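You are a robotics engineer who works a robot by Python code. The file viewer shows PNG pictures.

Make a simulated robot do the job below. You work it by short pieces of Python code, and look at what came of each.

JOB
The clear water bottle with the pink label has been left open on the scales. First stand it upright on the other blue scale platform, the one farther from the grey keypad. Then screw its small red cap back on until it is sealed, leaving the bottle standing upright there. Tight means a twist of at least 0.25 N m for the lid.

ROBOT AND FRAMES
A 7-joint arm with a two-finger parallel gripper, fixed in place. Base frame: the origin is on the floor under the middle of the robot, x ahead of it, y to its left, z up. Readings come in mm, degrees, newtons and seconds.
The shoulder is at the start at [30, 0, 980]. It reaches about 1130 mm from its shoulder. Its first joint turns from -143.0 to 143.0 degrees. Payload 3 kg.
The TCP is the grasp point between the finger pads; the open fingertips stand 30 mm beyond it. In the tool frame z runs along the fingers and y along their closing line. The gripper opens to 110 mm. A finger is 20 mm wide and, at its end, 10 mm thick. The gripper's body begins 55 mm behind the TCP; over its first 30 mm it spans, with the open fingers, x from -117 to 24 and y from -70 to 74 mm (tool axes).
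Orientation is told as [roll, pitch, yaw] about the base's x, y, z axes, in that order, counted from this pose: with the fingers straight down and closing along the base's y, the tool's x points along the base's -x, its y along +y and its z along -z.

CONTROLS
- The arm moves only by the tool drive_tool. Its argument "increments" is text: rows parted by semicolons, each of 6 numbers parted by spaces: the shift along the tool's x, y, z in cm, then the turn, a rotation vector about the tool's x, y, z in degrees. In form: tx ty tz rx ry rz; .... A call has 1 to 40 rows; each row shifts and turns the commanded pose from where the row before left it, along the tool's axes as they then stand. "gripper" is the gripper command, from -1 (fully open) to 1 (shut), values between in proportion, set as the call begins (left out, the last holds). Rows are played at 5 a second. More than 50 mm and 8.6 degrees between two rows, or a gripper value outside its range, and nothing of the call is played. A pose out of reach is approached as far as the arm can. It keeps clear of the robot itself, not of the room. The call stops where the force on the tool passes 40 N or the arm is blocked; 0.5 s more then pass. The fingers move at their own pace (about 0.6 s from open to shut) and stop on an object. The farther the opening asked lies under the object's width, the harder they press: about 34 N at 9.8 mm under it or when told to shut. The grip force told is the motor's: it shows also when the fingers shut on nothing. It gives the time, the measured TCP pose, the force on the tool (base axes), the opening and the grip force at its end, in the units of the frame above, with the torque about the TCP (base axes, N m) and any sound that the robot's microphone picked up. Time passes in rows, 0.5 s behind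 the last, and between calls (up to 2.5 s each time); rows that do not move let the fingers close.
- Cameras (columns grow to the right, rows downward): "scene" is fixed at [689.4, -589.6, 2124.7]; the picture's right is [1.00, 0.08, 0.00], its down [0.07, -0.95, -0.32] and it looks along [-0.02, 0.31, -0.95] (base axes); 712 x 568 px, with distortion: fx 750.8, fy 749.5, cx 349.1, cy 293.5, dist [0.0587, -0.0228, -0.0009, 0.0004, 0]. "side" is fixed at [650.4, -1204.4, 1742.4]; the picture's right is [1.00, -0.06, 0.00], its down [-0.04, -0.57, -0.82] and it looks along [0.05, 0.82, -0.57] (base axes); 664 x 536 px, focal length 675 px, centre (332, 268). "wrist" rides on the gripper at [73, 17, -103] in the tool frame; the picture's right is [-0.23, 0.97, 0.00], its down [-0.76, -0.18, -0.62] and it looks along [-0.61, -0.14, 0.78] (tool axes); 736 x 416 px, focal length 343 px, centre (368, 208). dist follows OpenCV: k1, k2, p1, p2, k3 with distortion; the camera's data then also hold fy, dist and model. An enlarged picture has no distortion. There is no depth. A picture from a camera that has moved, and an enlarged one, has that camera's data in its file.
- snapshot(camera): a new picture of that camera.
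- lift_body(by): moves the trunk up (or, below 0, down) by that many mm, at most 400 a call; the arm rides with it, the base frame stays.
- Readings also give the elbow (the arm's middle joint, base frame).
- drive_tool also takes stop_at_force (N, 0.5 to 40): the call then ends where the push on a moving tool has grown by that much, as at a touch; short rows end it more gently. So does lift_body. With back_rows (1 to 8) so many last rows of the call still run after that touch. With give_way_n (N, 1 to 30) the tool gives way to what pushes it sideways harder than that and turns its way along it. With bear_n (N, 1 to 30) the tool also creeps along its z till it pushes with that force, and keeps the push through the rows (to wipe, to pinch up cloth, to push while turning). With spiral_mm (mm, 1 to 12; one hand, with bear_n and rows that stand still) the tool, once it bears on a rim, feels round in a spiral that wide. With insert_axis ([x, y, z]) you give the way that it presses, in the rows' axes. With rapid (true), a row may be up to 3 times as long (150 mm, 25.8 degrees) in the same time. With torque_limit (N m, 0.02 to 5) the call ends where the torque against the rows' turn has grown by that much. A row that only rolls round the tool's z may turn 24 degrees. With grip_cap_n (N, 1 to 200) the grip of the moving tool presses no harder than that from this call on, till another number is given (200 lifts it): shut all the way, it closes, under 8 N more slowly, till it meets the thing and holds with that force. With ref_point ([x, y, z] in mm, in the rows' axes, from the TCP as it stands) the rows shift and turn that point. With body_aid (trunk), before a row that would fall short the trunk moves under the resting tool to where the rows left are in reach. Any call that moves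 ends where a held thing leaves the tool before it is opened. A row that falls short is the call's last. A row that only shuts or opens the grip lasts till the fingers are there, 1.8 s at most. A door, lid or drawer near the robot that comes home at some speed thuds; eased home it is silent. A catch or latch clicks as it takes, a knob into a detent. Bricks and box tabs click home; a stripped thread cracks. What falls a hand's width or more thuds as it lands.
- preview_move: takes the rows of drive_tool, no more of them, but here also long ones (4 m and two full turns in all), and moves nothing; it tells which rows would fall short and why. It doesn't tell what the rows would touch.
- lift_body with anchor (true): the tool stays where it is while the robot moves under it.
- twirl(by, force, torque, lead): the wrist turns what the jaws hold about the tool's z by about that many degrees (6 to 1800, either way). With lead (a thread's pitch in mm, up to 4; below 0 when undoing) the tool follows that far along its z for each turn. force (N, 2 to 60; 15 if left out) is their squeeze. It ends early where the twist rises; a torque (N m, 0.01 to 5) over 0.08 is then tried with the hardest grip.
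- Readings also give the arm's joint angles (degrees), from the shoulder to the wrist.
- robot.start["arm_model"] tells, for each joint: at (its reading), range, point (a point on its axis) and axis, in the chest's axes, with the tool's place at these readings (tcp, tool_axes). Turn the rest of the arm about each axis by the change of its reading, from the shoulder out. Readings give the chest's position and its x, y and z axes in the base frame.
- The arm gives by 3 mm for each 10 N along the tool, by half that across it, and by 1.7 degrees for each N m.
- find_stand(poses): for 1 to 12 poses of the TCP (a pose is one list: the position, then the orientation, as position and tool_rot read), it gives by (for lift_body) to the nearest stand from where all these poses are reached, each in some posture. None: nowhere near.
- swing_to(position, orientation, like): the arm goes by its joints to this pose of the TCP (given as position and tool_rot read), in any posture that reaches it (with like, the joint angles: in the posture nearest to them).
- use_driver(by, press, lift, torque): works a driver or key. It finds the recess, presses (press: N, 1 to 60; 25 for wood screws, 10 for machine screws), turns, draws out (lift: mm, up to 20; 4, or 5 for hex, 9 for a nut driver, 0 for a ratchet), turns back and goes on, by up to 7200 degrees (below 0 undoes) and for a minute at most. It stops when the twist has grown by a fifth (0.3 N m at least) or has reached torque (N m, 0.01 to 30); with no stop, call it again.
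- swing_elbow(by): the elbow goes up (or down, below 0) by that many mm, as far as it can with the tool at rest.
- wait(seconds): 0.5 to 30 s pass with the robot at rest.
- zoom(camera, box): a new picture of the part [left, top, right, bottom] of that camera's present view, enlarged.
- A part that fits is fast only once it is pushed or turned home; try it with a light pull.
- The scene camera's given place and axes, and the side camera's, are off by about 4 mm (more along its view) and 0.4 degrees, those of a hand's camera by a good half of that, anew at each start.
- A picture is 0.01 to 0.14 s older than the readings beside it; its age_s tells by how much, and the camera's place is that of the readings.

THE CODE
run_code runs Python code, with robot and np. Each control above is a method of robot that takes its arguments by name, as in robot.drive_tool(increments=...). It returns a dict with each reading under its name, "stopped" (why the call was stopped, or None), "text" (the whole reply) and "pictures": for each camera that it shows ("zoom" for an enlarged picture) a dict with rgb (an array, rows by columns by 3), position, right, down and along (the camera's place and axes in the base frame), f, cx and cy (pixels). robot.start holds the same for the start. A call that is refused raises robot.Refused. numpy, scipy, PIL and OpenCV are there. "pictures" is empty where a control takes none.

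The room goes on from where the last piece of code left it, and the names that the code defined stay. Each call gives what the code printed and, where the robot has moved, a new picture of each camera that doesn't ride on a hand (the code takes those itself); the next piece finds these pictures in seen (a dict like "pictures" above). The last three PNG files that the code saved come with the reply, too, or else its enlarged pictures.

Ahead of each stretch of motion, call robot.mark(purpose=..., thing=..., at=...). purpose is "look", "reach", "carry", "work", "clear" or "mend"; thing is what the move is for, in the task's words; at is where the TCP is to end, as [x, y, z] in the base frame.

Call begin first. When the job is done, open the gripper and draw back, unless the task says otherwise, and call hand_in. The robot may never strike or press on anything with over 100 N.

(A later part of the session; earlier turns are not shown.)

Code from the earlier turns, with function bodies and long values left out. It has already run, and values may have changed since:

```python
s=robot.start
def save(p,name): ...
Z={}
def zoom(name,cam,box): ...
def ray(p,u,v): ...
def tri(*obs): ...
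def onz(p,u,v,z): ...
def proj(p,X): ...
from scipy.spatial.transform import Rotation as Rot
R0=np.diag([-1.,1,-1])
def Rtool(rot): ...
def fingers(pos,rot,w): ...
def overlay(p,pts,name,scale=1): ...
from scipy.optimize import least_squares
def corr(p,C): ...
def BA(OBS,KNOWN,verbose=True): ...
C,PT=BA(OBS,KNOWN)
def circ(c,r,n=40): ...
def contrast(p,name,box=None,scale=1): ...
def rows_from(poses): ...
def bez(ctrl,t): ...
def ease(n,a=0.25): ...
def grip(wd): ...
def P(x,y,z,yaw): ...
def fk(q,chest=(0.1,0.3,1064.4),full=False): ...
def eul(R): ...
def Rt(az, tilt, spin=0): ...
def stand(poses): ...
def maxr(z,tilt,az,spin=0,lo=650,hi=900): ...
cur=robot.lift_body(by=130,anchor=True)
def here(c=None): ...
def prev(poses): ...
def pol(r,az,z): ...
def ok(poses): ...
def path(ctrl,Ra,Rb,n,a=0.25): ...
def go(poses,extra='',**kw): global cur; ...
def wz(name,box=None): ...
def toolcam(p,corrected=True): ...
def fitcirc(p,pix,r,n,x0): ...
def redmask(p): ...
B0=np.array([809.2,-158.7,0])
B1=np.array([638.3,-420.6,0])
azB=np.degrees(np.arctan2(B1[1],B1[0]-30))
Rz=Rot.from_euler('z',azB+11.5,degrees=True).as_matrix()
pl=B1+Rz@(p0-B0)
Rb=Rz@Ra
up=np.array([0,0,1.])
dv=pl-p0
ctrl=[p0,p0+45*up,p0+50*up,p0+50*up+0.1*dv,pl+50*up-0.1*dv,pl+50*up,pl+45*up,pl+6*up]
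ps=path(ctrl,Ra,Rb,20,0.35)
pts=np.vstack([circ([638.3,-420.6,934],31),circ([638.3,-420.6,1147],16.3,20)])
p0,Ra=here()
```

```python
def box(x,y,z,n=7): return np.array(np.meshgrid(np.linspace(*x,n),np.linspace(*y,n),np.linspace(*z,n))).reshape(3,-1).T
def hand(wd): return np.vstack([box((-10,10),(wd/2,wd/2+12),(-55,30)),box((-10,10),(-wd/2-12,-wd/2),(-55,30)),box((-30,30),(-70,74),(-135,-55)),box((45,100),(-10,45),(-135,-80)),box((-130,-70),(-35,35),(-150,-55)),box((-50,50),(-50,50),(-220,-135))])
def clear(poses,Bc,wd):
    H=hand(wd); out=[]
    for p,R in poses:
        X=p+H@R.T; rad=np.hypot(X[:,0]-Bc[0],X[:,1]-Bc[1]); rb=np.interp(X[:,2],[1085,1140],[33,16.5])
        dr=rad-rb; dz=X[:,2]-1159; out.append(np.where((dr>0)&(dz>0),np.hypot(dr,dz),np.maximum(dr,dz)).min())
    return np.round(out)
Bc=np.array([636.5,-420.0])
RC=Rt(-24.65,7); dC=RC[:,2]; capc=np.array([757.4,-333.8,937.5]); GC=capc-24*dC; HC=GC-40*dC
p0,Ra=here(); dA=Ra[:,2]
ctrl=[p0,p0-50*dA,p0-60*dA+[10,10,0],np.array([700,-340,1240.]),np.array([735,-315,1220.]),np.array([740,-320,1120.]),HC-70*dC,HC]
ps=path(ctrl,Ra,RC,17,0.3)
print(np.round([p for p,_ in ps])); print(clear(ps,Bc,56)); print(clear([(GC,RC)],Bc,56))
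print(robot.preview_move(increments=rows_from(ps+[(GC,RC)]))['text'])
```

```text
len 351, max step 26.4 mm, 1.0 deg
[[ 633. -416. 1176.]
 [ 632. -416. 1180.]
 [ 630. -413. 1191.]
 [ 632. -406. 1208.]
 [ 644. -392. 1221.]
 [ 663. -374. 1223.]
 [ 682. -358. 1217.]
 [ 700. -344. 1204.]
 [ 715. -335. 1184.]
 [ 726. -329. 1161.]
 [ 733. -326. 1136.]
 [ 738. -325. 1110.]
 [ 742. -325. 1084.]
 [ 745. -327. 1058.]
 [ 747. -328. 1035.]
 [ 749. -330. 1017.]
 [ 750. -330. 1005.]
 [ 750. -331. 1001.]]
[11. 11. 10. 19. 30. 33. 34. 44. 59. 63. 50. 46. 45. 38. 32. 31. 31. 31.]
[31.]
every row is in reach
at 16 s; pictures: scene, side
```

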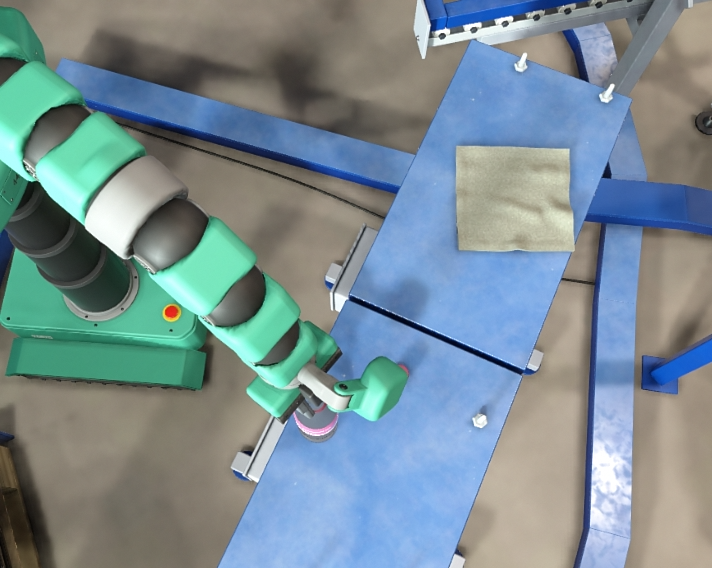

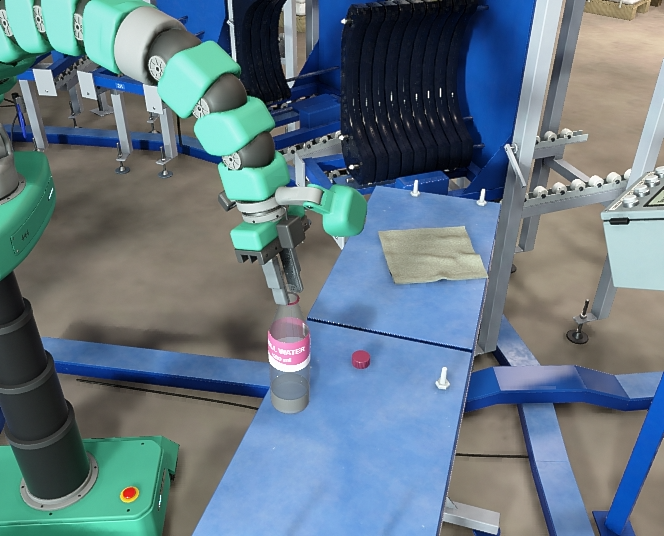

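```python
p0,Ra=here(); dA=Ra[:,2]; p1=p0-38*dA
robot.mark(purpose='clear',thing='water bottle',at=[float(x) for x in p1])
go([(p0,Ra)]*4+path([p0,p1],Ra,Ra,3,0.4)[1:],gripper=grip(56))
wz('w6a',[250,40,510,190])
robot.mark(purpose='reach',thing='red cap',at=[float(x) for x in GC])
p1,Ra=here()
ctrl=[p1,p1+[20,30,25],np.array([735,-315,1240.]),np.array([740,-320,1120.]),HC-70*dC,HC]
ps=path(ctrl,Ra,RC,14,0.3); print(clear(ps,Bc,56))
go(ps)
wz('w7a',[250,40,510,190]); zoom('h8','side',[310,295,410,385])['cam']='side'
print(HC)
```

```text
len 38, max step 17.1 mm, 0.0 deg
t: 18.4
position: [625.2, -411.6, 1213.6]
tool_rot: [0.0, -14.8, -35.0]
contact_force: [0.3, 0.0, 1.2]
ft_torque: [0.0, 0.03, -0.02]
width: 55.2
grip_force: 0.2
joint angles: [39.8, 17.0, -3.7, 11.8, 4.8, 22.2, 0.1]
elbow: [387.8, -250.2, 1519.2]
joints allow a turn about the tool's z of: [170.0, -170.0]
trunk travel left (down, up): [-491.0, -1.0]
chest position: [0.2, 0.3, 1195.1]
chest axes: [[1.0, -0.0001, -0.0007], [0.0001, 1.0, 0.0001], [0.0007, -0.0001, 1.0]]
len 320, max step 29.2 mm, 1.2 deg
[28. 28. 31. 34. 31. 39. 56. 60. 47. 46. 42. 34. 31. 31. 31.]
t: 21.7
position: [751.3, -328.3, 1000.0]
tool_rot: [0.1, -7.2, -24.3]
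contact_force: [1.0, -0.9, -0.1]
ft_torque: [-0.03, 0.03, 0.05]
width: 55.2
grip_force: 0.1
joint angles: [35.1, 30.3, -7.2, -0.4, -0.6, 27.8, 3.6]
elbow: [503.0, -232.1, 1282.0]
joints allow a turn about the tool's z of: [170.0, -170.0]
trunk travel left (down, up): [-491.0, -1.0]
chest position: [0.4, -0.1, 1190.4]
chest axes: [[1.0, 0.0, -0.0006], [0.0, 1.0, 0.0], [0.0006, 0.0, 1.0]]
[ 750.31112361 -330.54697307 1001.02295371]
at 22 s; pictures: scene, side, w6a.png, w7a.png, h8.png
```

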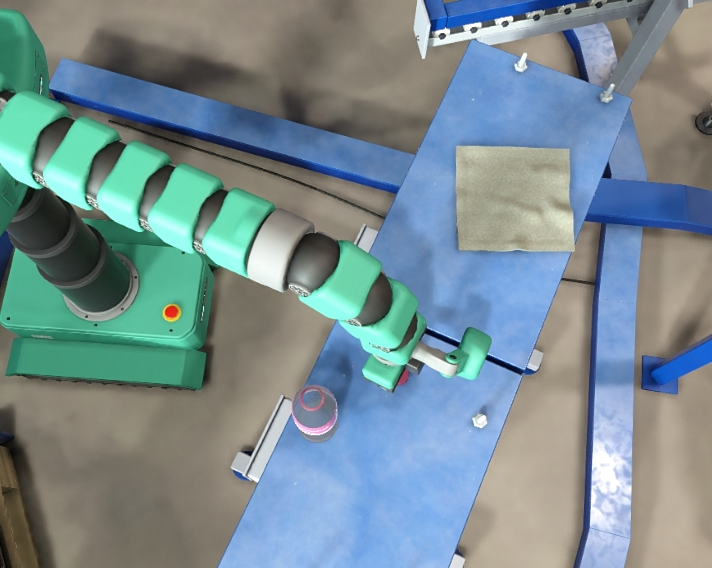

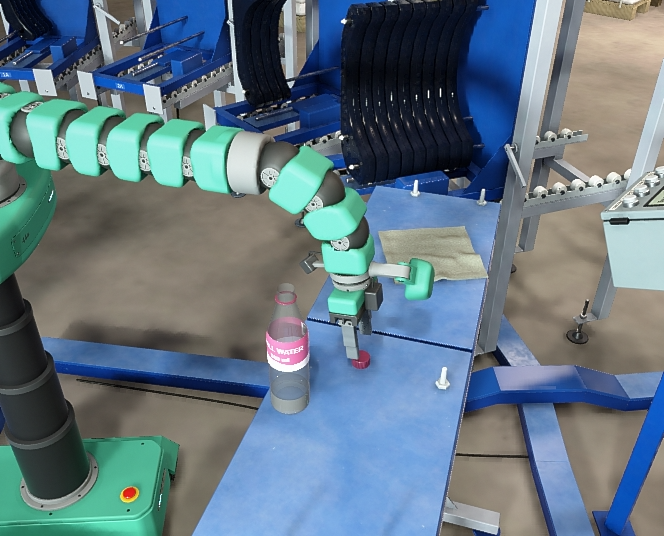

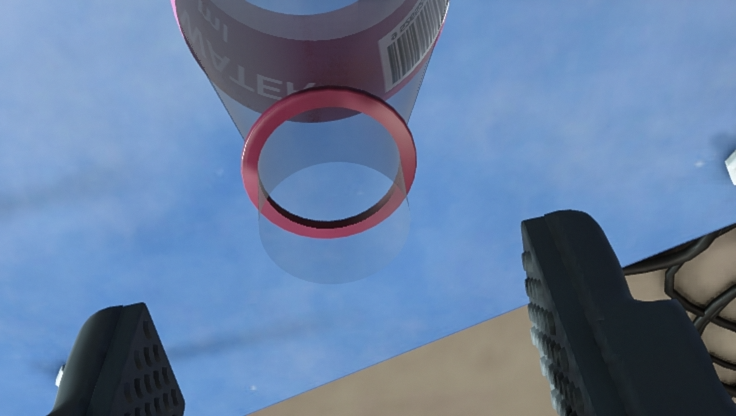

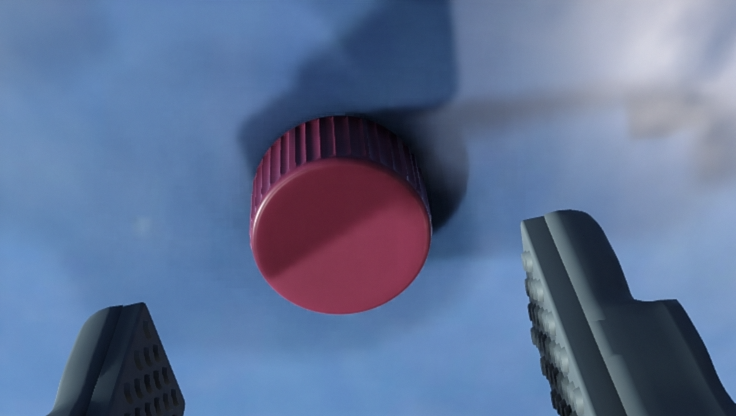

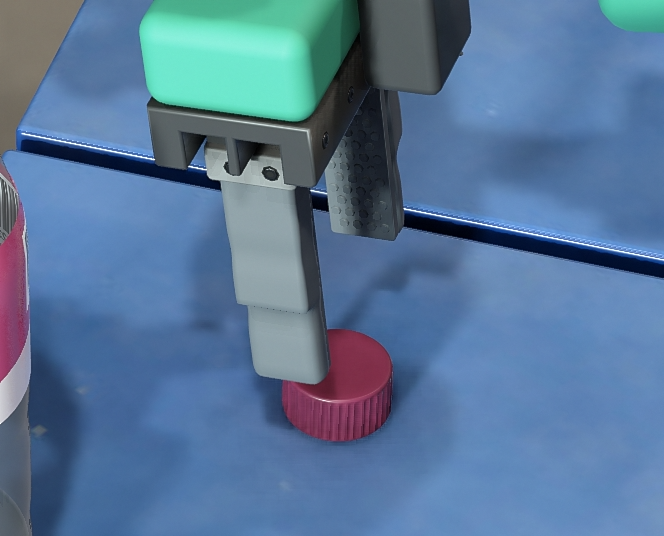

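```python
def toolcam2(p):
    t=toolcam(p); t['position']=t['position']+[0.9,-2.1,0]; return t
tc=toolcam2(Z['w7a']); p0,Ra=here(); upt=Ra.T@up
for u,v in [(145,303),(522,221)]: print('tips',onz(tc,u,v,30).round(1))
pix=[(250,235),(258,272),(290,303),(340,314),(390,302),(421,270),(431,232),(415,188),(380,165),(335,157),(290,172),(262,200)]
for r_ in (15.3,15.6,16):
    c,e=fitcirc(tc,pix,r_,upt,np.array([0,0,58.])); print(r_,c.round(1),(p0+Ra@c).round(1),e)
print('pred',Ra.T@(PT['cap']-p0))
F3=fingers(cur['position'],cur['tool_rot'],cur['width']+2)
print(proj(corr(Z['h8'],C),F3).round(1),Z['h8']['f'])
overlay(corr(Z['h8'],C),np.vstack([F3,circ(PT['cap'],15.6)]),'o1.png')
zoom('n3','scene',[285,380,345,445])['cam']='scene'; zoom('n4','side',[262,275,312,325])['cam']='side'
```

```text
tips [  8.7 -31.5  30. ]
tips [ 8.7 27.  30. ]
15.3 [ 3.3 -1.4 48.3] [ 753.3 -330.6  951.7] [ 0.02  0.16  0.06 -0.24  0.13 -0.07 -0.01  0.16 -0.12  0.07 -0.05 -0.13]
15.6 [ 2.  -1.7 51.2] [ 754.7 -331.6  948.9] [ 0.02  0.16  0.06 -0.25  0.14 -0.07 -0.01  0.17 -0.13  0.07 -0.05 -0.13]
16 [ 0.2 -2.1 55.1] [ 756.6 -332.9  945.3] [ 0.02  0.17  0.07 -0.25  0.14 -0.07 -0.01  0.17 -0.13  0.07 -0.05 -0.13]
pred [-0.69436208 -2.58597405 56.70746866]
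[[330.8 355.5]
 [264.5 345. ]
 [319.2 378.1]
 [252.5 367.4]
 [394.2 231.8]
 [329.9 222.4]
 [404.8 211.1]
 [340.9 201.9]] 4021.7
at 22 s; pictures: o1.png, n3.png, n4.png
```

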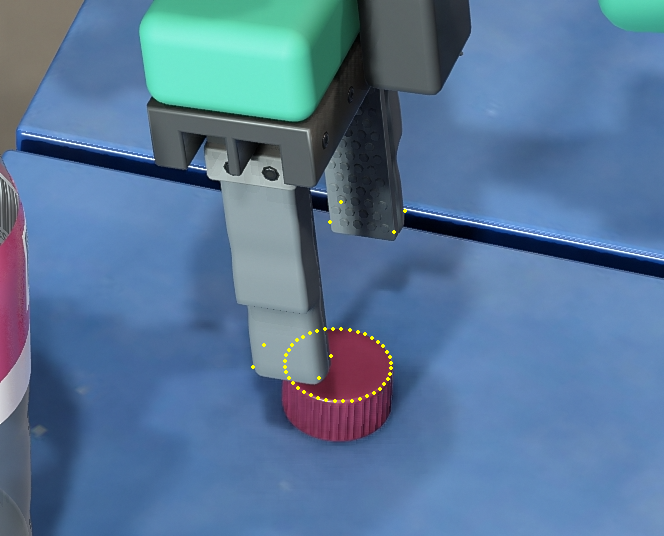

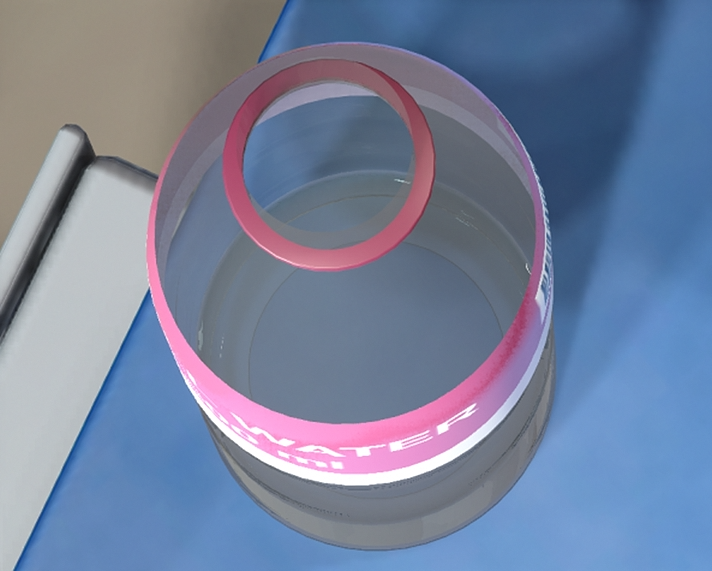

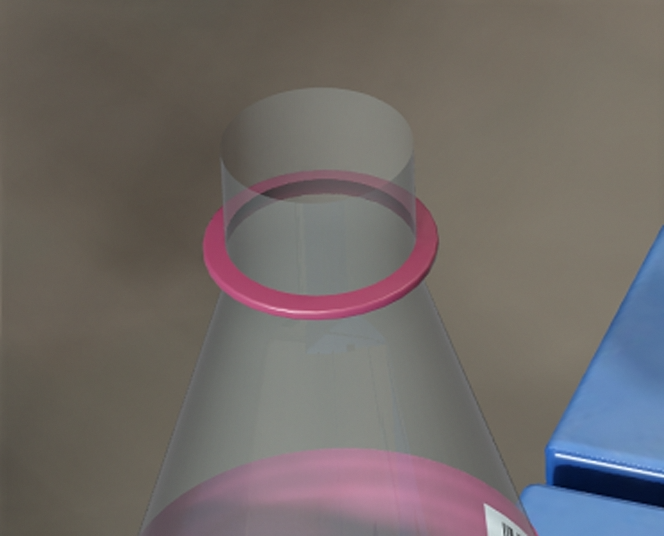

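```python
W0=s['pictures']['wrist']; AXT={k:R0.T@np.array(W0[k]) for k in ('right','down','along')}
def wcam(p,c):
    dR=Rot.from_rotvec(np.radians(c[3:6])).as_matrix()
    t={'f':p['f'],'cx':p['cx'],'cy':p['cy'],'position':np.array([73,17,-103.])+c[:3]}
    for k in AXT: t[k]=dR@AXT[k]
    return t
FO=[('w0',109.9,-1,1,239,162),('w0',109.9,-1,-1,258.5,196),('w0',109.9,1,1,505,104.5),('w0',109.9,1,-1,505,150),
('w2a',60.1,-1,1,131,196),('w2a',60.1,-1,-1,171,292),('w2a',60.1,1,1,540,106),('w2a',60.1,1,-1,546,216),('w7a',55.2,-1,1,145,303),('w7a',55.2,1,1,522,221),('w3a',25.1,-1,1,240,171),('w3a',25.1,1,1,417,131)]
def res(x):
    r=[]
    for k,wd,sy,sx,u,v in FO:
        r+=list((proj(wcam(Z[k],x),np.array([sx*x[7],sy*(wd/2+x[6]),30]))[0]-[u,v])*145/Z[k]['f']/0.35)
    return np.r_[r,x[:3]/2.3,(x[3:6]-C['wrist'][3:])/0.2,(x[7]-9.7)/0.5]
o=least_squares(res,np.r_[np.zeros(6),1,10]); WC=o.x; print(WC.round(2),o.cost)
tc=wcam(Z['w7a'],WC)
for r_ in (15.3,15.6,16):
    c,e=fitcirc(tc,pix,r_,upt,np.array([0,0,58.])); print(r_,c.round(1),(p0+Ra@c).round(1))
# bottle ring from the fixed cameras
ring1,e=tri((corr(Z['n3'],C),329.5,164.5),(corr(Z['n4'],C),321,245)); print('ring',ring1,e,'old',tri((corr(Z['n1'],C),351.5,277.5),(corr(Z['n2'],C),319,281.5)))
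print('ring r',(436-223)/2/Z['n3']['f']*((ring1-Z['n3']['position'])@Z['n3']['along']),(439-203)/2/Z['n4']['f']*((ring1-Z['n4']['position'])@Z['n4']['along']))
print('neck r',(414-220)/2/Z['n4']['f']*((ring1+[0,0,16]-Z['n4']['position'])@Z['n4']['along']))
print('cap r',(421-277)/2/Z['c1']['f']*((PT['cap']-Z['c1']['position'])@Z['c1']['along']),(367-244)/2/Z['c2']['f']*((PT['cap']-Z['c2']['position'])@Z['c2']['along']))
o_,d_=ray(corr(Z['n4'],C),317,145.5); print('mouth',o_+d_*(ring1[1]-o_[1])/d_[1])
print(Z['w7a']['position'],p0+Ra@[73,17,-103])
```

```text
[-0.85 -1.29  3.21 -0.06  0.18 -0.03  1.15  9.61] 11.772362393666329
15.3 [ 3.3  0.7 50.1] [ 754.4 -328.8  949.9]
15.6 [ 1.9  0.4 53. ] [ 755.8 -329.8  947.2]
16 [ 0.1  0.  56.9] [ 757.8 -331.1  943.5]
ring [ 633.7 -418.8 1141.9] [0.03, 0.03] old (array([ 809.3, -158.8, 1141.7]), [0.12, 0.12])
ring r 15.923133564940956 16.070242994294873
neck r 13.087116698208341
cap r 16.131972770071503 16.123078660055224
mouth [ 633.77287467 -418.8        1158.77373157]
[ 681.4 -278.8 1093.3] [ 680.44497429 -277.8524463  1093.06776917]
at 22 s; pictures: none, as the robot has not moved
```

```python
p0,Ra=here(); g=p0+Ra@[1.1,0.1,37.8]
robot.mark(purpose='reach',thing='red cap',at=[float(x) for x in g])
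go(path([p0,g],Ra,RC,4,0.45))
wz('w8a',[250,80,510,230]); zoom('h9','side',[325,320,395,385])['cam']='side'
print(g)
```

```text
len 38, max step 13.2 mm, 0.1 deg
t: 23.4
position: [754.0, -331.0, 961.9]
tool_rot: [0.0, -7.0, -24.9]
contact_force: [-0.1, 0.2, 0.1]
ft_torque: [-0.03, -0.02, 0.0]
width: 55.2
grip_force: 0.1
joint angles: [33.6, 32.5, -6.3, -2.3, -2.0, 28.3, 3.6]
elbow: [510.5, -234.2, 1240.9]
joints allow a turn about the tool's z of: [170.0, -170.0]
trunk travel left (down, up): [-485.0, 5.0]
chest position: [0.6, -0.1, 1190.4]
chest axes: [[1.0, 0.0, -0.0007], [0.0, 1.0, 0.0], [0.0007, 0.0, 1.0]]
[ 754.69149634 -329.64921194  962.36042801]
at 23 s; pictures: scene, side, w8a.png, h9.png
```

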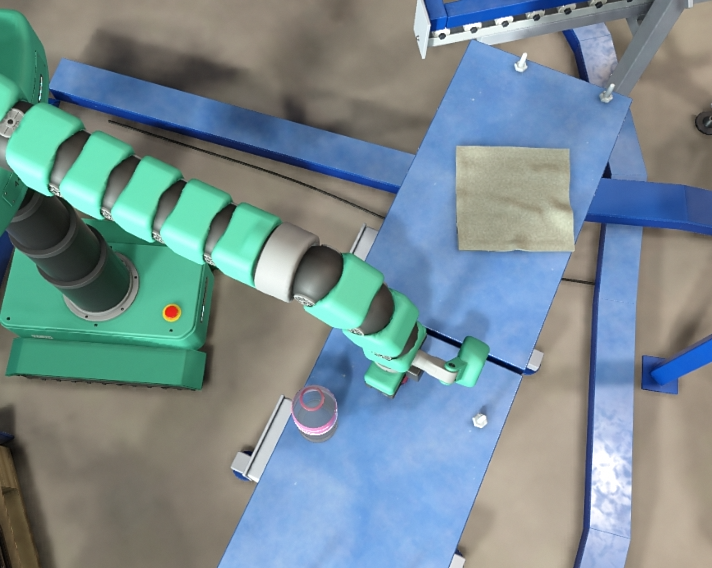

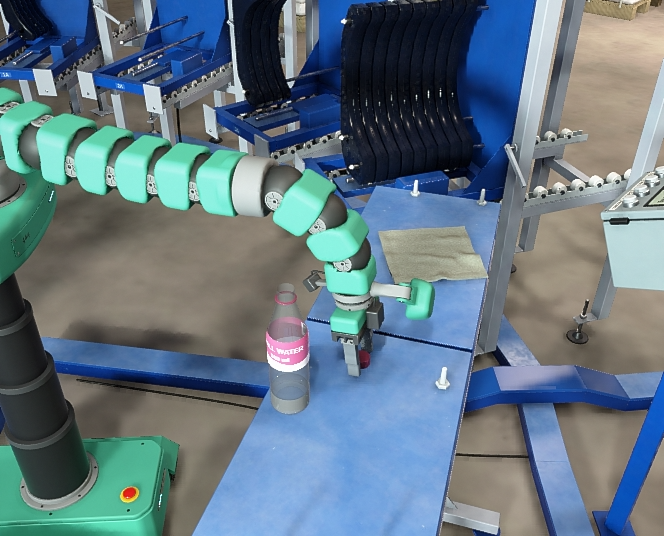

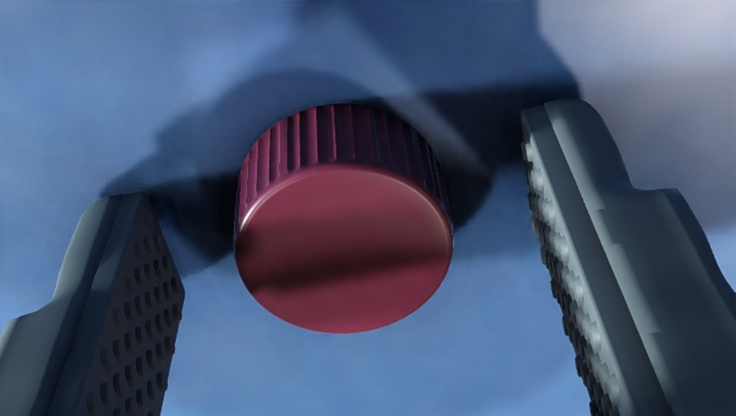

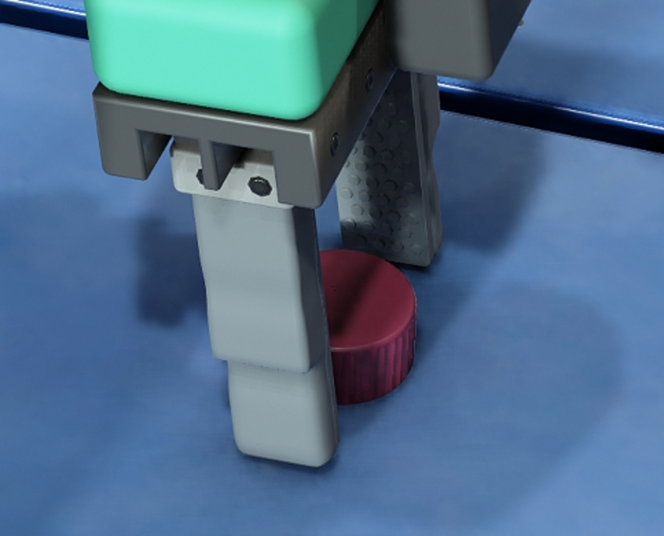

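```python
p0,Ra=here(); upt=Ra.T@up
pix=[(234,250),(245,287),(285,321),(345,333),(400,320),(440,287),(453,247),(437,202),(395,174),(340,163),(285,177),(248,212)]
print(fitcirc(wcam(Z['w8a'],WC),pix,15.9,upt,np.array([0,0,18.])))
robot.mark(purpose='reach',thing='red cap',at=[float(x) for x in p0])
go([(p0,Ra)]*6,gripper=1,grip_cap_n=25)
wz('w9a',[250,80,510,230]); zoom('h10','side',[325,320,395,385])['cam']='side'
```

```text
(array([-1.46139242, -0.0502431 , 18.4692991 ]), array([ 0.12,  0.04, -0.07, -0.09,  0.01,  0.1 ,  0.05,  0.03, -0.26,
        0.07,  0.15, -0.16]))
t: 25.4
position: [754.2, -329.5, 963.8]
tool_rot: [-0.1, -6.8, -24.8]
contact_force: [-0.7, -0.1, 1.2]
mean force: [0.07, -0.06, -0.01]
ft_torque: [-0.01, 0.02, -0.02]
width: 30.8
grip_force: 20.3
joint angles: [33.2, 32.8, -6.0, -2.9, -2.2, 28.8, 3.4]
elbow: [506.9, -229.4, 1240.6]
joints allow a turn about the tool's z of: [170.0, -170.0]
trunk travel left (down, up): [-485.0, 5.0]
chest position: [0.6, 0.0, 1190.4]
chest axes: [[1.0, 0.0, -0.0008], [0.0, 1.0, 0.0], [0.0008, 0.0, 1.0]]
at 25 s; pictures: scene, side, w9a.png, h10.png
```

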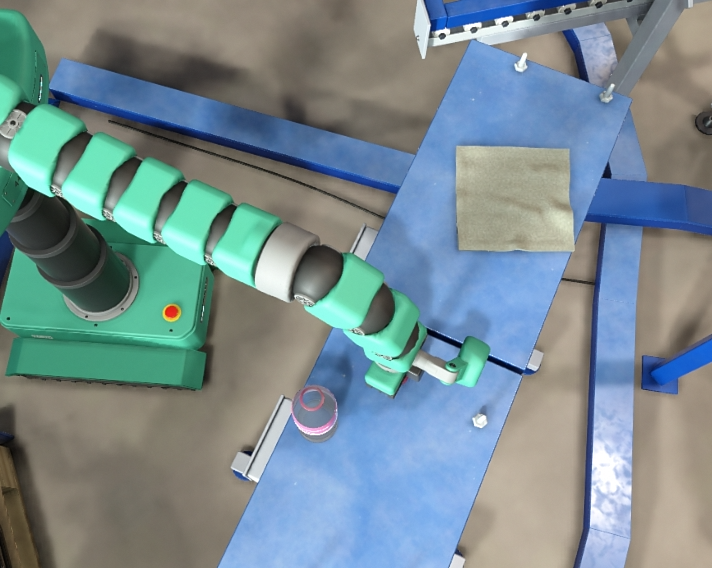

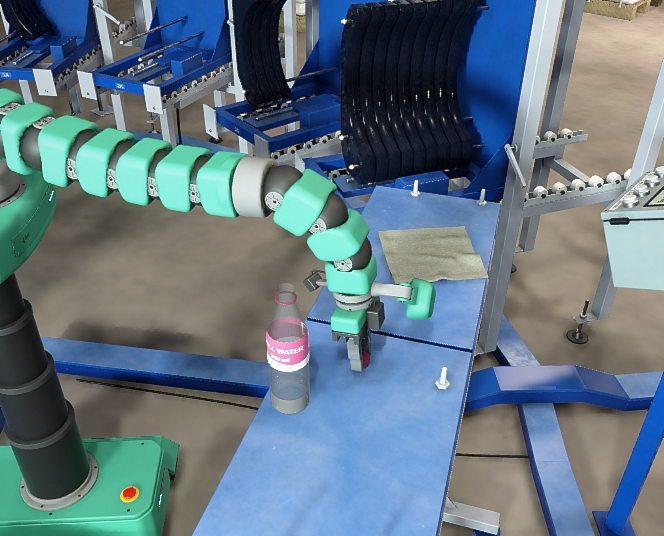

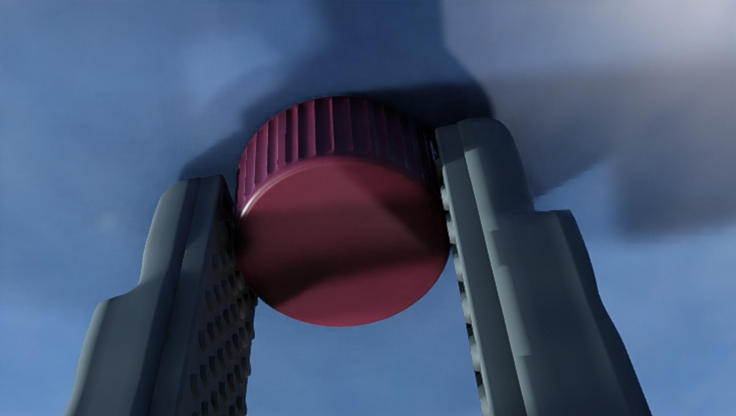

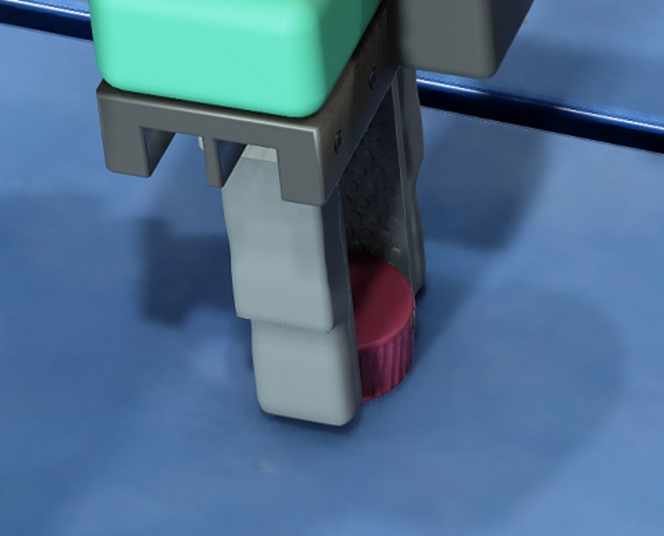

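```python
p0,Ra=here(); upt=Rt(0,6.9).T@up
pix=[(245,278),(280,313),(340,327),(395,313),(434,282),(449,243),(433,196),(391,167),(337,155),(282,170),(246,205)]
rim,e=fitcirc(wcam(Z['w9a'],WC),pix,15.9,upt,np.array([0,0,18.])); print(rim,e)
capB=rim-14.8*upt; print('cap bottom',capB)
# ring as seen just after release
R6=Z['w6a']['R']; pix=[(241,165),(252,124),(285,96),(328,86),(372,94),(403,119),(417,160),(405,200),(372,229),(328,239),(283,230),(252,202)]
c6,e=fitcirc(wcam(Z['w6a'],WC),pix,16.3,R6.T@up,np.array([0,0,70.])); print(c6,Z['w6a']['tcp']+R6@c6,e)
o_,d_=ray(wcam(Z['w6a'],WC),*proj(wcam(Z['w6a'],WC),c6)[0]); o_=Z['w6a']['tcp']+R6@o_; d_=R6@d_; print('at z1142',o_+d_*(1142-o_[2])/d_[2])
N=np.array([634.3,-418.6]); azN=np.degrees(np.arctan2(N[1],N[0]-30)); print(azN,np.hypot(N[0]-30,N[1]))
def cappose(zb,psi,N=N):
    R=Rt(azN+psi,6.9); return (np.array([N[0],N[1],zb])-R@capB,R)
for psi in (60,80,90,100):
    print(psi,prev([(p0+[-10,0,250],Ra),cappose(1185,psi),cappose(1145,psi)]+[cappose(1145,x) for x in np.linspace(psi,-psi,9)[1:]])[:200])
```

```text
[-1.40945275 -0.42155719 20.50825621] [-0.3   0.11  0.21 -0.1  -0.02  0.05 -0.07 -0.27  0.26  0.22 -0.12]
cap bottom [ 0.36857246 -0.42155719 35.20106487]
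[ 8.41869402 -0.17819845 70.47245934] [ 633.17667702 -417.40286952 1143.31505838] [-0.27  0.19  0.2   0.01  0.04 -0.14 -0.19  0.02  0.22  0.02  0.1  -0.21]
at z1142 [ 633.85241428 -418.05949503 1142.        ]
-34.710434640065294 735.1220646940207
60 would fall short: row 1, 2 (row 1: the arm can't take that pose from this posture; short by 53.0 mm and 0.0 degrees; another posture of the arm reaches the last pose; with body_aid the robot looks for
80 would fall short: row 1, 2 (row 1: the arm can't take that pose from this posture; short by 53.0 mm and 0.0 degrees; another posture of the arm reaches the last pose; with body_aid the robot looks for
90 would fall short: row 1, 2 (row 1: the arm can't take that pose from this posture; short by 53.0 mm and 0.0 degrees; another posture of the arm reaches the last pose; with body_aid the robot looks for
100 would fall short: row 1, 2 (row 1: the arm can't take that pose from this posture; short by 53.0 mm and 0.0 degrees; another posture of the arm reaches the last pose; with body_aid the robot looks for
at 25 s; pictures: scene, side
```

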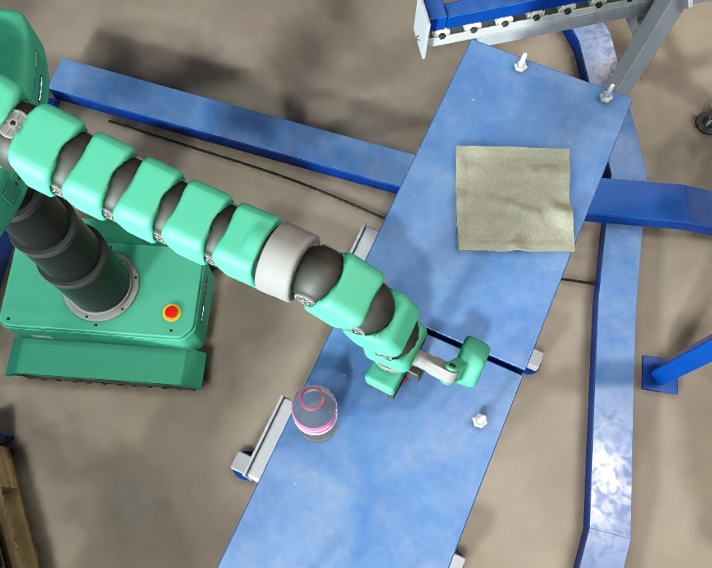

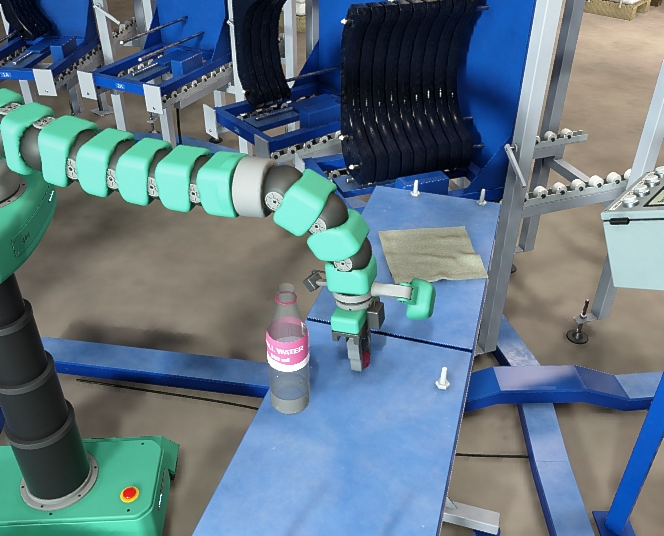

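```python
capB=np.array([0.9,-0.1,34.2]); N=np.array([633.8,-418.4]); PSI=70
def cappose(zb,psi,Nn=None):
    Nn=N if Nn is None else Nn
    R=Rt(azN+psi,6.9); return (np.array([Nn[0],Nn[1],zb])-R@capB,R)
p0,Ra=here(); ph,Rh=cappose(1170,PSI)
ctrl=[p0,p0+[0,0,70],pol(785,-23,1120),pol(750,-22,1230),pol(735,-30,1235),ph+[0,0,30],ph]
n=19; ps=path(ctrl,Ra,Ra,n,0.3)
e=np.r_[np.zeros(4),ease(n-4-1,0.25),1]
a0=cur['tool_rot'][2]
ps=[(p,Rot.from_euler('z',(azN+PSI-a0)*x,degrees=True).as_matrix()@Ra) for (p,_),x in zip(ps,e)]
print(np.round([list(p)+[eul(R)[2]] for p,R in ps])); print(clear(ps,N,31))
print(robot.preview_move(increments=rows_from(ps))['text'])
print(robot.preview_move(increments=rows_from(ps+[cappose(1146,x) for x in np.linspace(PSI,-90,9)]))['text'])
for z in (1176,1186):
  print(prev([(pol(700,-30,1100),Ra),cappose(1146,-80)]+[(np.array([N[0],N[1],z]),Rt(azN,0,x)) for x in (-80,0,80,160,80,0,-80,-160)]))
```

```text
len 373, max step 25.1 mm, 0.0 deg
[[ 754. -330.  964.  -25.]
 [ 754. -329.  967.  -25.]
 [ 754. -329.  977.  -25.]
 [ 754. -328.  993.  -25.]
 [ 753. -326. 1014.  -25.]
 [ 752. -323. 1037.  -24.]
 [ 749. -320. 1062.  -20.]
 [ 745. -317. 1086.  -16.]
 [ 740. -316. 1111.  -10.]
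 [ 733. -317. 1135.   -5.]
 [ 724. -320. 1158.    0.]
 [ 713. -326. 1180.    5.]
 [ 700. -337. 1198.   10.]
 [ 685. -351. 1212.   16.]
 [ 669. -369. 1221.   21.]
 [ 655. -387. 1224.   26.]
 [ 643. -404. 1222.   31.]
 [ 634. -415. 1216.   34.]
 [ 631. -420. 1207.   35.]
 [ 631. -420. 1204.   35.]]
[34. 34. 35. 36. 39. 41. 48. 54. 54. 57. 67. 80. 68. 53. 42. 36. 32. 26.
 18. 14.]
every row is in reach
every row is in reach
every row is in reach
every row is in reach
at 25 s; pictures: scene, side
```

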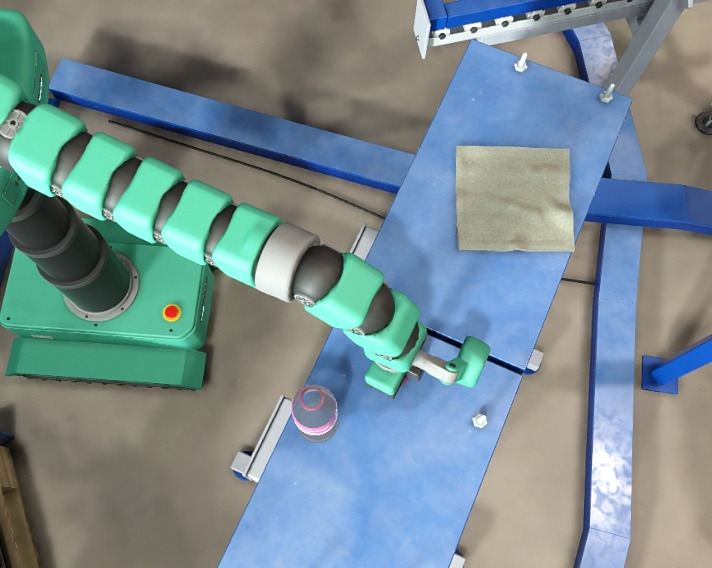

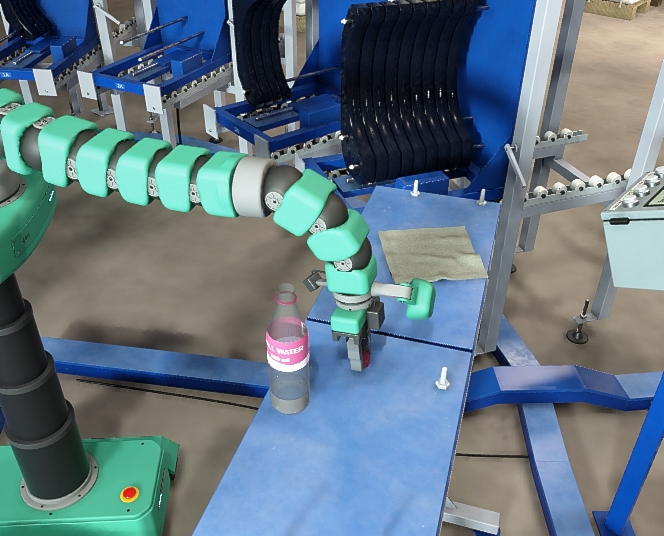

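```python
robot.mark(purpose='carry',thing='red cap',at=[float(x) for x in cappose(1150,PSI)[0]])
go(ps)
wz('w10a',[250,60,510,210]); zoom('h11','side',[257,255,317,315])['cam']='side'; zoom('h12','scene',[280,365,350,435])['cam']='scene'
print(ph,eul(Rh))
```

```text
t: 29.7
position: [630.3, -420.7, 1202.5]
tool_rot: [-0.1, -7.1, 35.1]
contact_force: [-0.2, -0.1, 0.5]
ft_torque: [-0.06, 0.0, -0.02]
width: 30.8
grip_force: 20.4
joint angles: [49.6, 22.9, -7.5, 1.7, 12.4, 33.7, -67.9]
elbow: [403.9, -307.9, 1448.7]
joints allow a turn about the tool's z of: [250.0, -110.0]
trunk travel left (down, up): [-485.0, 5.0]
chest position: [0.8, 0.0, 1189.3]
chest axes: [[1.0, 0.0, -0.0008], [0.0, 1.0, 0.0], [0.0008, 0.0, 1.0]]
[ 631.11784661 -420.17582464 1204.06042425] [np.float64(0.0), np.float64(-6.899999999999991), np.float64(35.289565359934706)]
at 30 s; pictures: scene, side, w10a.png, h11.png, h12.png
```

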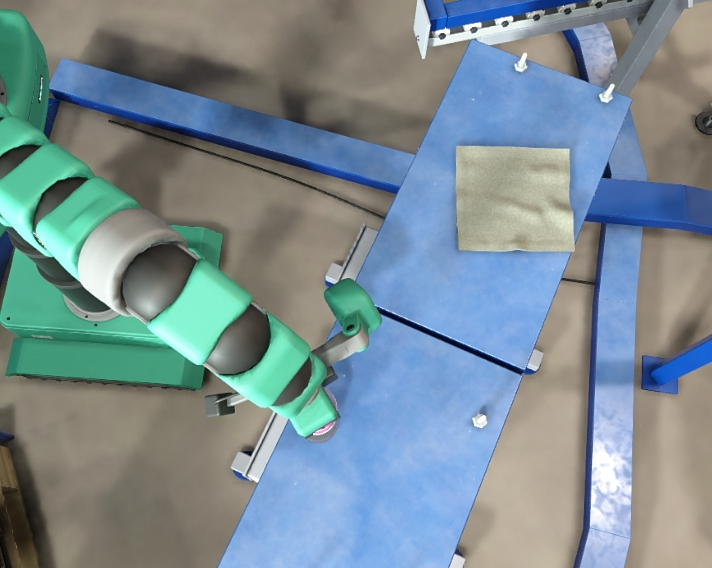

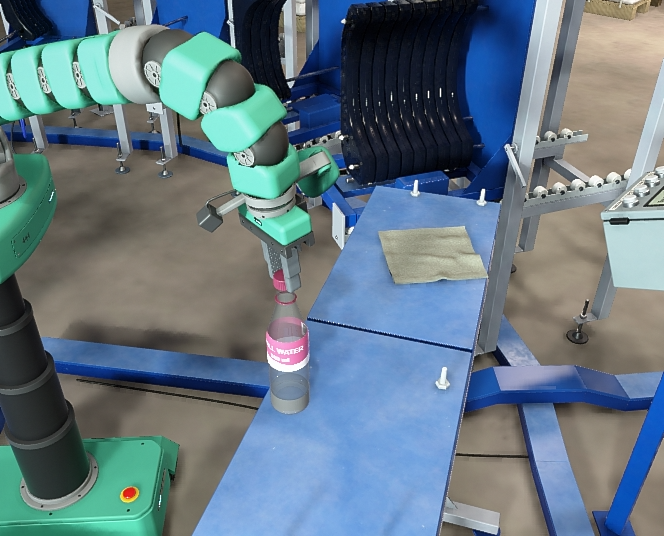

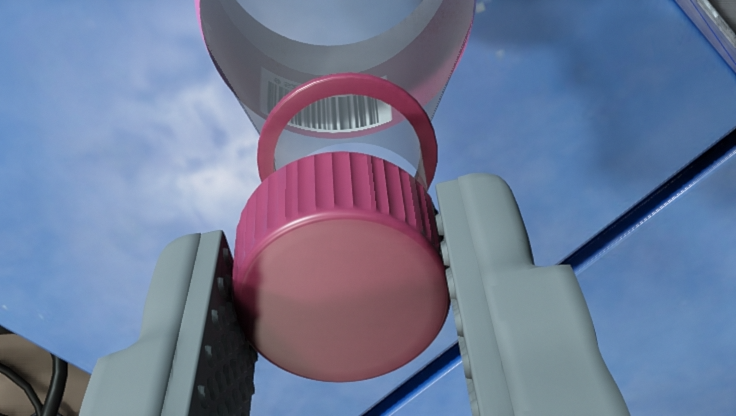

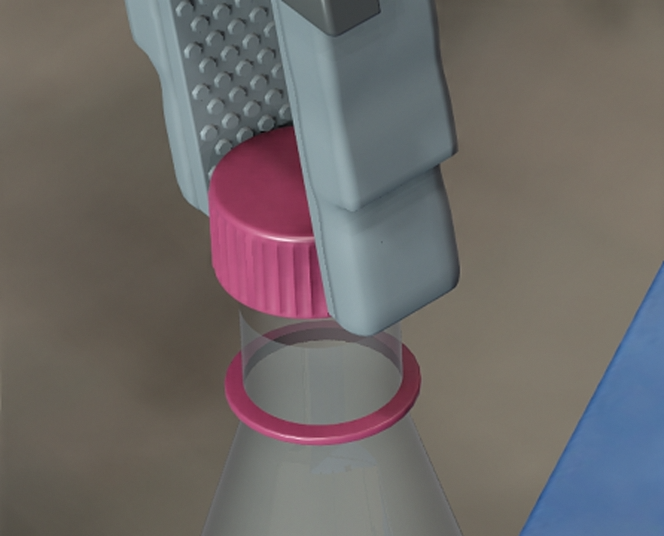

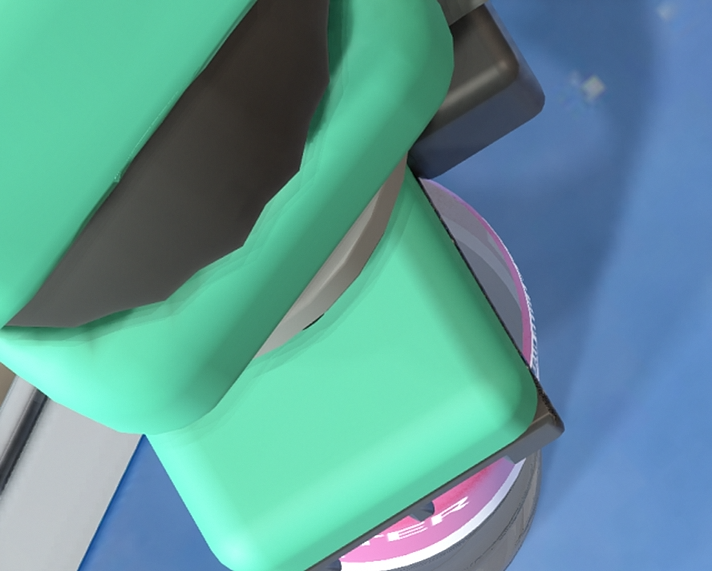

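```python
def cres(p,pix,c,r,n):
    out=[]
    for u,v in pix:
        o,d=ray(p,u,v); X=o+d*((c-o)@n)/(d@n); out.append(np.linalg.norm(X-c)-r)
    return out
p0,Ra=here(); tc=wcam(Z['w10a'],WC); sc=corr(Z['h11'],C); upt=Ra.T@up
w_ring=[(257,160),(262,131),(280,102),(310,81),(350,72),(390,82),(420,105),(434,135),(437,160),(430,186)]
w_capb=[(248,198),(275,172),(305,156),(340,151),(380,159),(410,176)]
w_capt=[(258,352),(290,372),(340,382),(395,368),(434,338),(449,300)]
s_ring=[(224,383),(240,418),(280,440),(320,445),(365,437),(405,410),(421,378)]
s_capb=[(213,268),(230,297),(260,312),(300,318),(325,317)]
s_capt=[(209,188),(220,157),(250,135),(290,125)]
def res(x):
    rb=x[:3]; off=x[3:6]; ct=x[6:9]   # ring(base), cap bottom - ring (base), cap bottom (tool)
    rt=ct-Ra.T@off; h=x[9]
    r=cres(tc,w_ring,rt,x[10],upt)+cres(tc,w_capb,ct,x[11],upt)+cres(tc,w_capt,ct+h*upt,x[11]-.2,upt)
    r+=cres(sc,s_ring,rb,x[10],up)+cres(sc,s_capb,rb+off,x[11],up)+cres(sc,s_capt,rb+off+h*up,x[11]-.2,up)
    return np.r_[np.array(r)/0.2,(rb-ring1)/0.3,(ct-capB)/1.0,(h-14.8)/.5,(x[10]-16.2)/.2,(x[11]-16.1)/.15]
o=least_squares(res,np.r_[ring1,0,0,27,capB,14.8,16.2,16.1]); x=o.x
print(o.cost,x.round(2),np.sqrt(np.diag(np.linalg.inv(o.jac.T@o.jac))).round(2))
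```

```text
13.68560098746007 [ 6.33520e+02 -4.18820e+02  1.14186e+03 -6.10000e-01 -2.89000e+00
  2.74400e+01  1.33000e+00 -2.20000e-01  3.43800e+01  1.53100e+01
  1.61000e+01  1.59800e+01] [0.09 0.24 0.19 0.15 0.15 0.19 0.3  0.11 0.5  0.19 0.07 0.11]
at 30 s; pictures: none, as the robot has not moved
```

```python
capB=np.array([1.2,-0.1,34.3])
p0,Ra=here(); Rb=Rt(cur['tool_rot'][2],6.95)
steps=[[0,0,0],[0.35,1.7,-2.5],[0.6,2.9,-5.5]]+[[0.6,2.9,-5.5-2*i] for i in range(1,11)]
robot.mark(purpose='carry',thing='red cap',at=[float(x) for x in p0+[0.6,2.9,-20]])
go([(p0+np.array(d),Ra) for d in steps],stop_at_force=4)
wz('w11a',[250,60,510,210]); zoom('h13','side',[257,265,317,325])['cam']='side'
```

```text
t: 31.5
position: [630.2, -418.2, 1193.9]
tool_rot: [-0.1, -7.2, 35.1]
contact_force: [0.7, -0.1, 2.9]
ft_torque: [0.04, -0.05, 0.02]
width: 30.8
grip_force: 20.3
joint angles: [49.7, 22.6, -7.7, 2.7, 12.7, 32.6, -68.3]
elbow: [405.1, -308.6, 1448.5]
joints allow a turn about the tool's z of: [250.0, -110.0]
trunk travel left (down, up): [-484.0, 6.0]
chest position: [0.5, 0.0, 1189.3]
chest axes: [[1.0, 0.0, -0.0005], [0.0, 1.0, 0.0], [0.0005, 0.0, 1.0]]
stopped in row 7: the force on the tool changed by as much as was asked; the commanded pose now lies on the row's line, as far along as the tool got
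at 32 s; pictures: scene, side, w11a.png, h13.png
```

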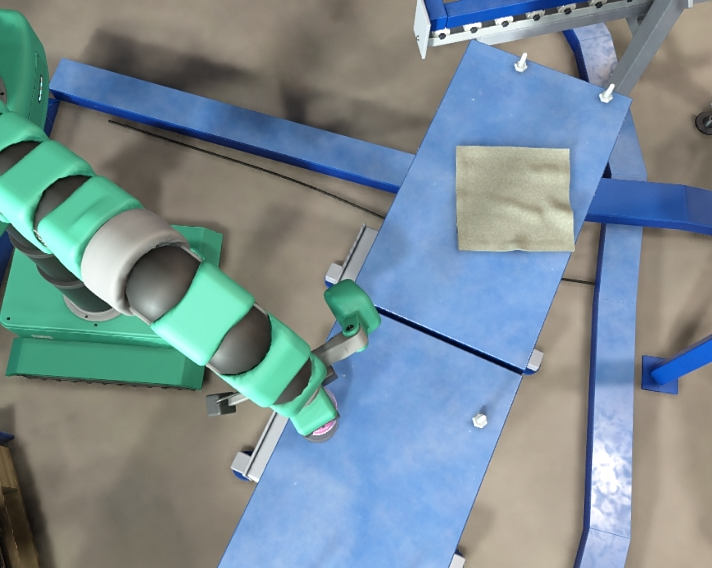

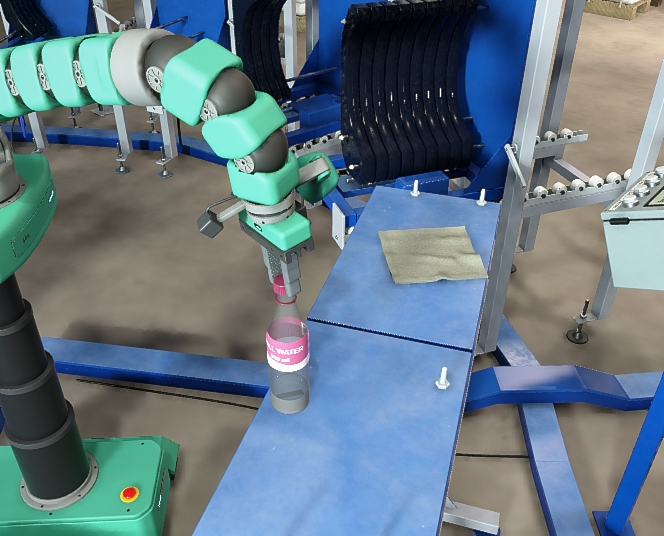

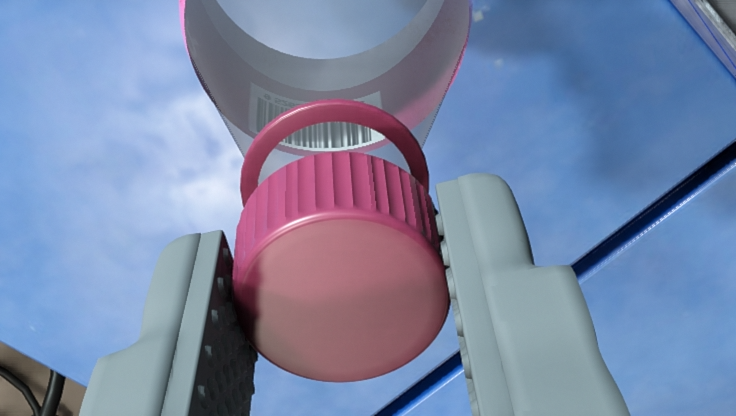

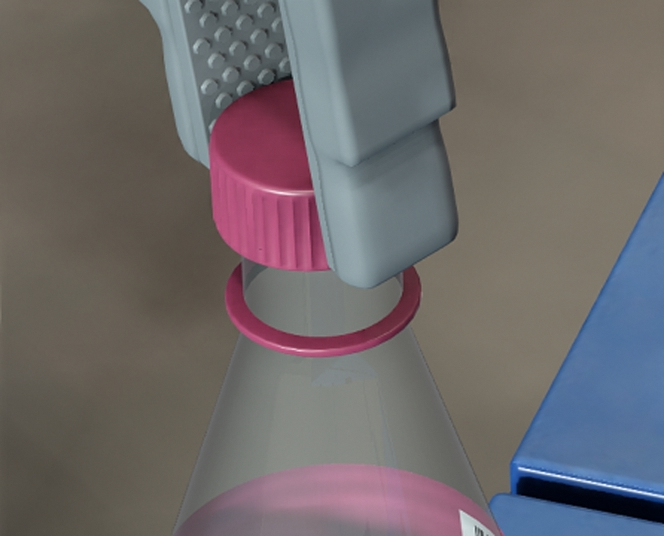

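```python
def fitoff(wn,sn,w_ring,w_capb,w_capt,s_ring,s_capb,s_capt):
    Ra=Z[wn]['R']; tc=wcam(Z[wn],WC); sc=corr(Z[sn],C); upt=Ra.T@up
    def res(x):
        rb=x[:3]; off=x[3:6]; ct=x[6:9]; rt=ct-Ra.T@off; h=x[9]
        r=cres(tc,w_ring,rt,x[10],upt)+cres(tc,w_capb,ct,x[11],upt)+cres(tc,w_capt,ct+h*upt,x[11]-.2,upt)
        r+=cres(sc,s_ring,rb,x[10],up)+cres(sc,s_capb,rb+off,x[11],up)+cres(sc,s_capt,rb+off+h*up,x[11]-.2,up)
        return np.r_[np.array(r)/0.2,(rb-ring1)/[2,2,.3],(ct-capB)/1.0,(h-14.8)/.5,(x[10]-16.2)/.2,(x[11]-16.1)/.15]
    o=least_squares(res,np.r_[ring1,0,0,17,capB,14.8,16.2,16.1]); x=o.x
    print('cost',round(o.cost,1),'ring',x[:3].round(1),'off',x[3:6].round(2),'cap in tool',x[6:9].round(2),x[9:].round(2)); return x
x=fitoff('w11a','h13',[(240,188),(246,158),(265,128),(295,108),(335,99),(375,107),(405,128),(423,157),(429,188)],w_capb,w_capt,
 [(225,295),(240,329),(280,351),(320,357),(365,348),(405,321),(422,289)],[(213,222),(230,251),(260,266),(300,271),(325,270)],[(210,143),(221,112),(250,90),(290,79)])
zoom('h14','side',[268,280,304,312])['cam']='side'; wz('w11b',[320,85,420,145])
```

```text
cost 19.0 ring [ 633.6 -419.1 1141.9] off [-1.07 -0.33 17.22] cap in tool [ 1.37 -0.22 34.31] [15.27 16.05 15.99]
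at 32 s; pictures: h14.png, w11b.png
```

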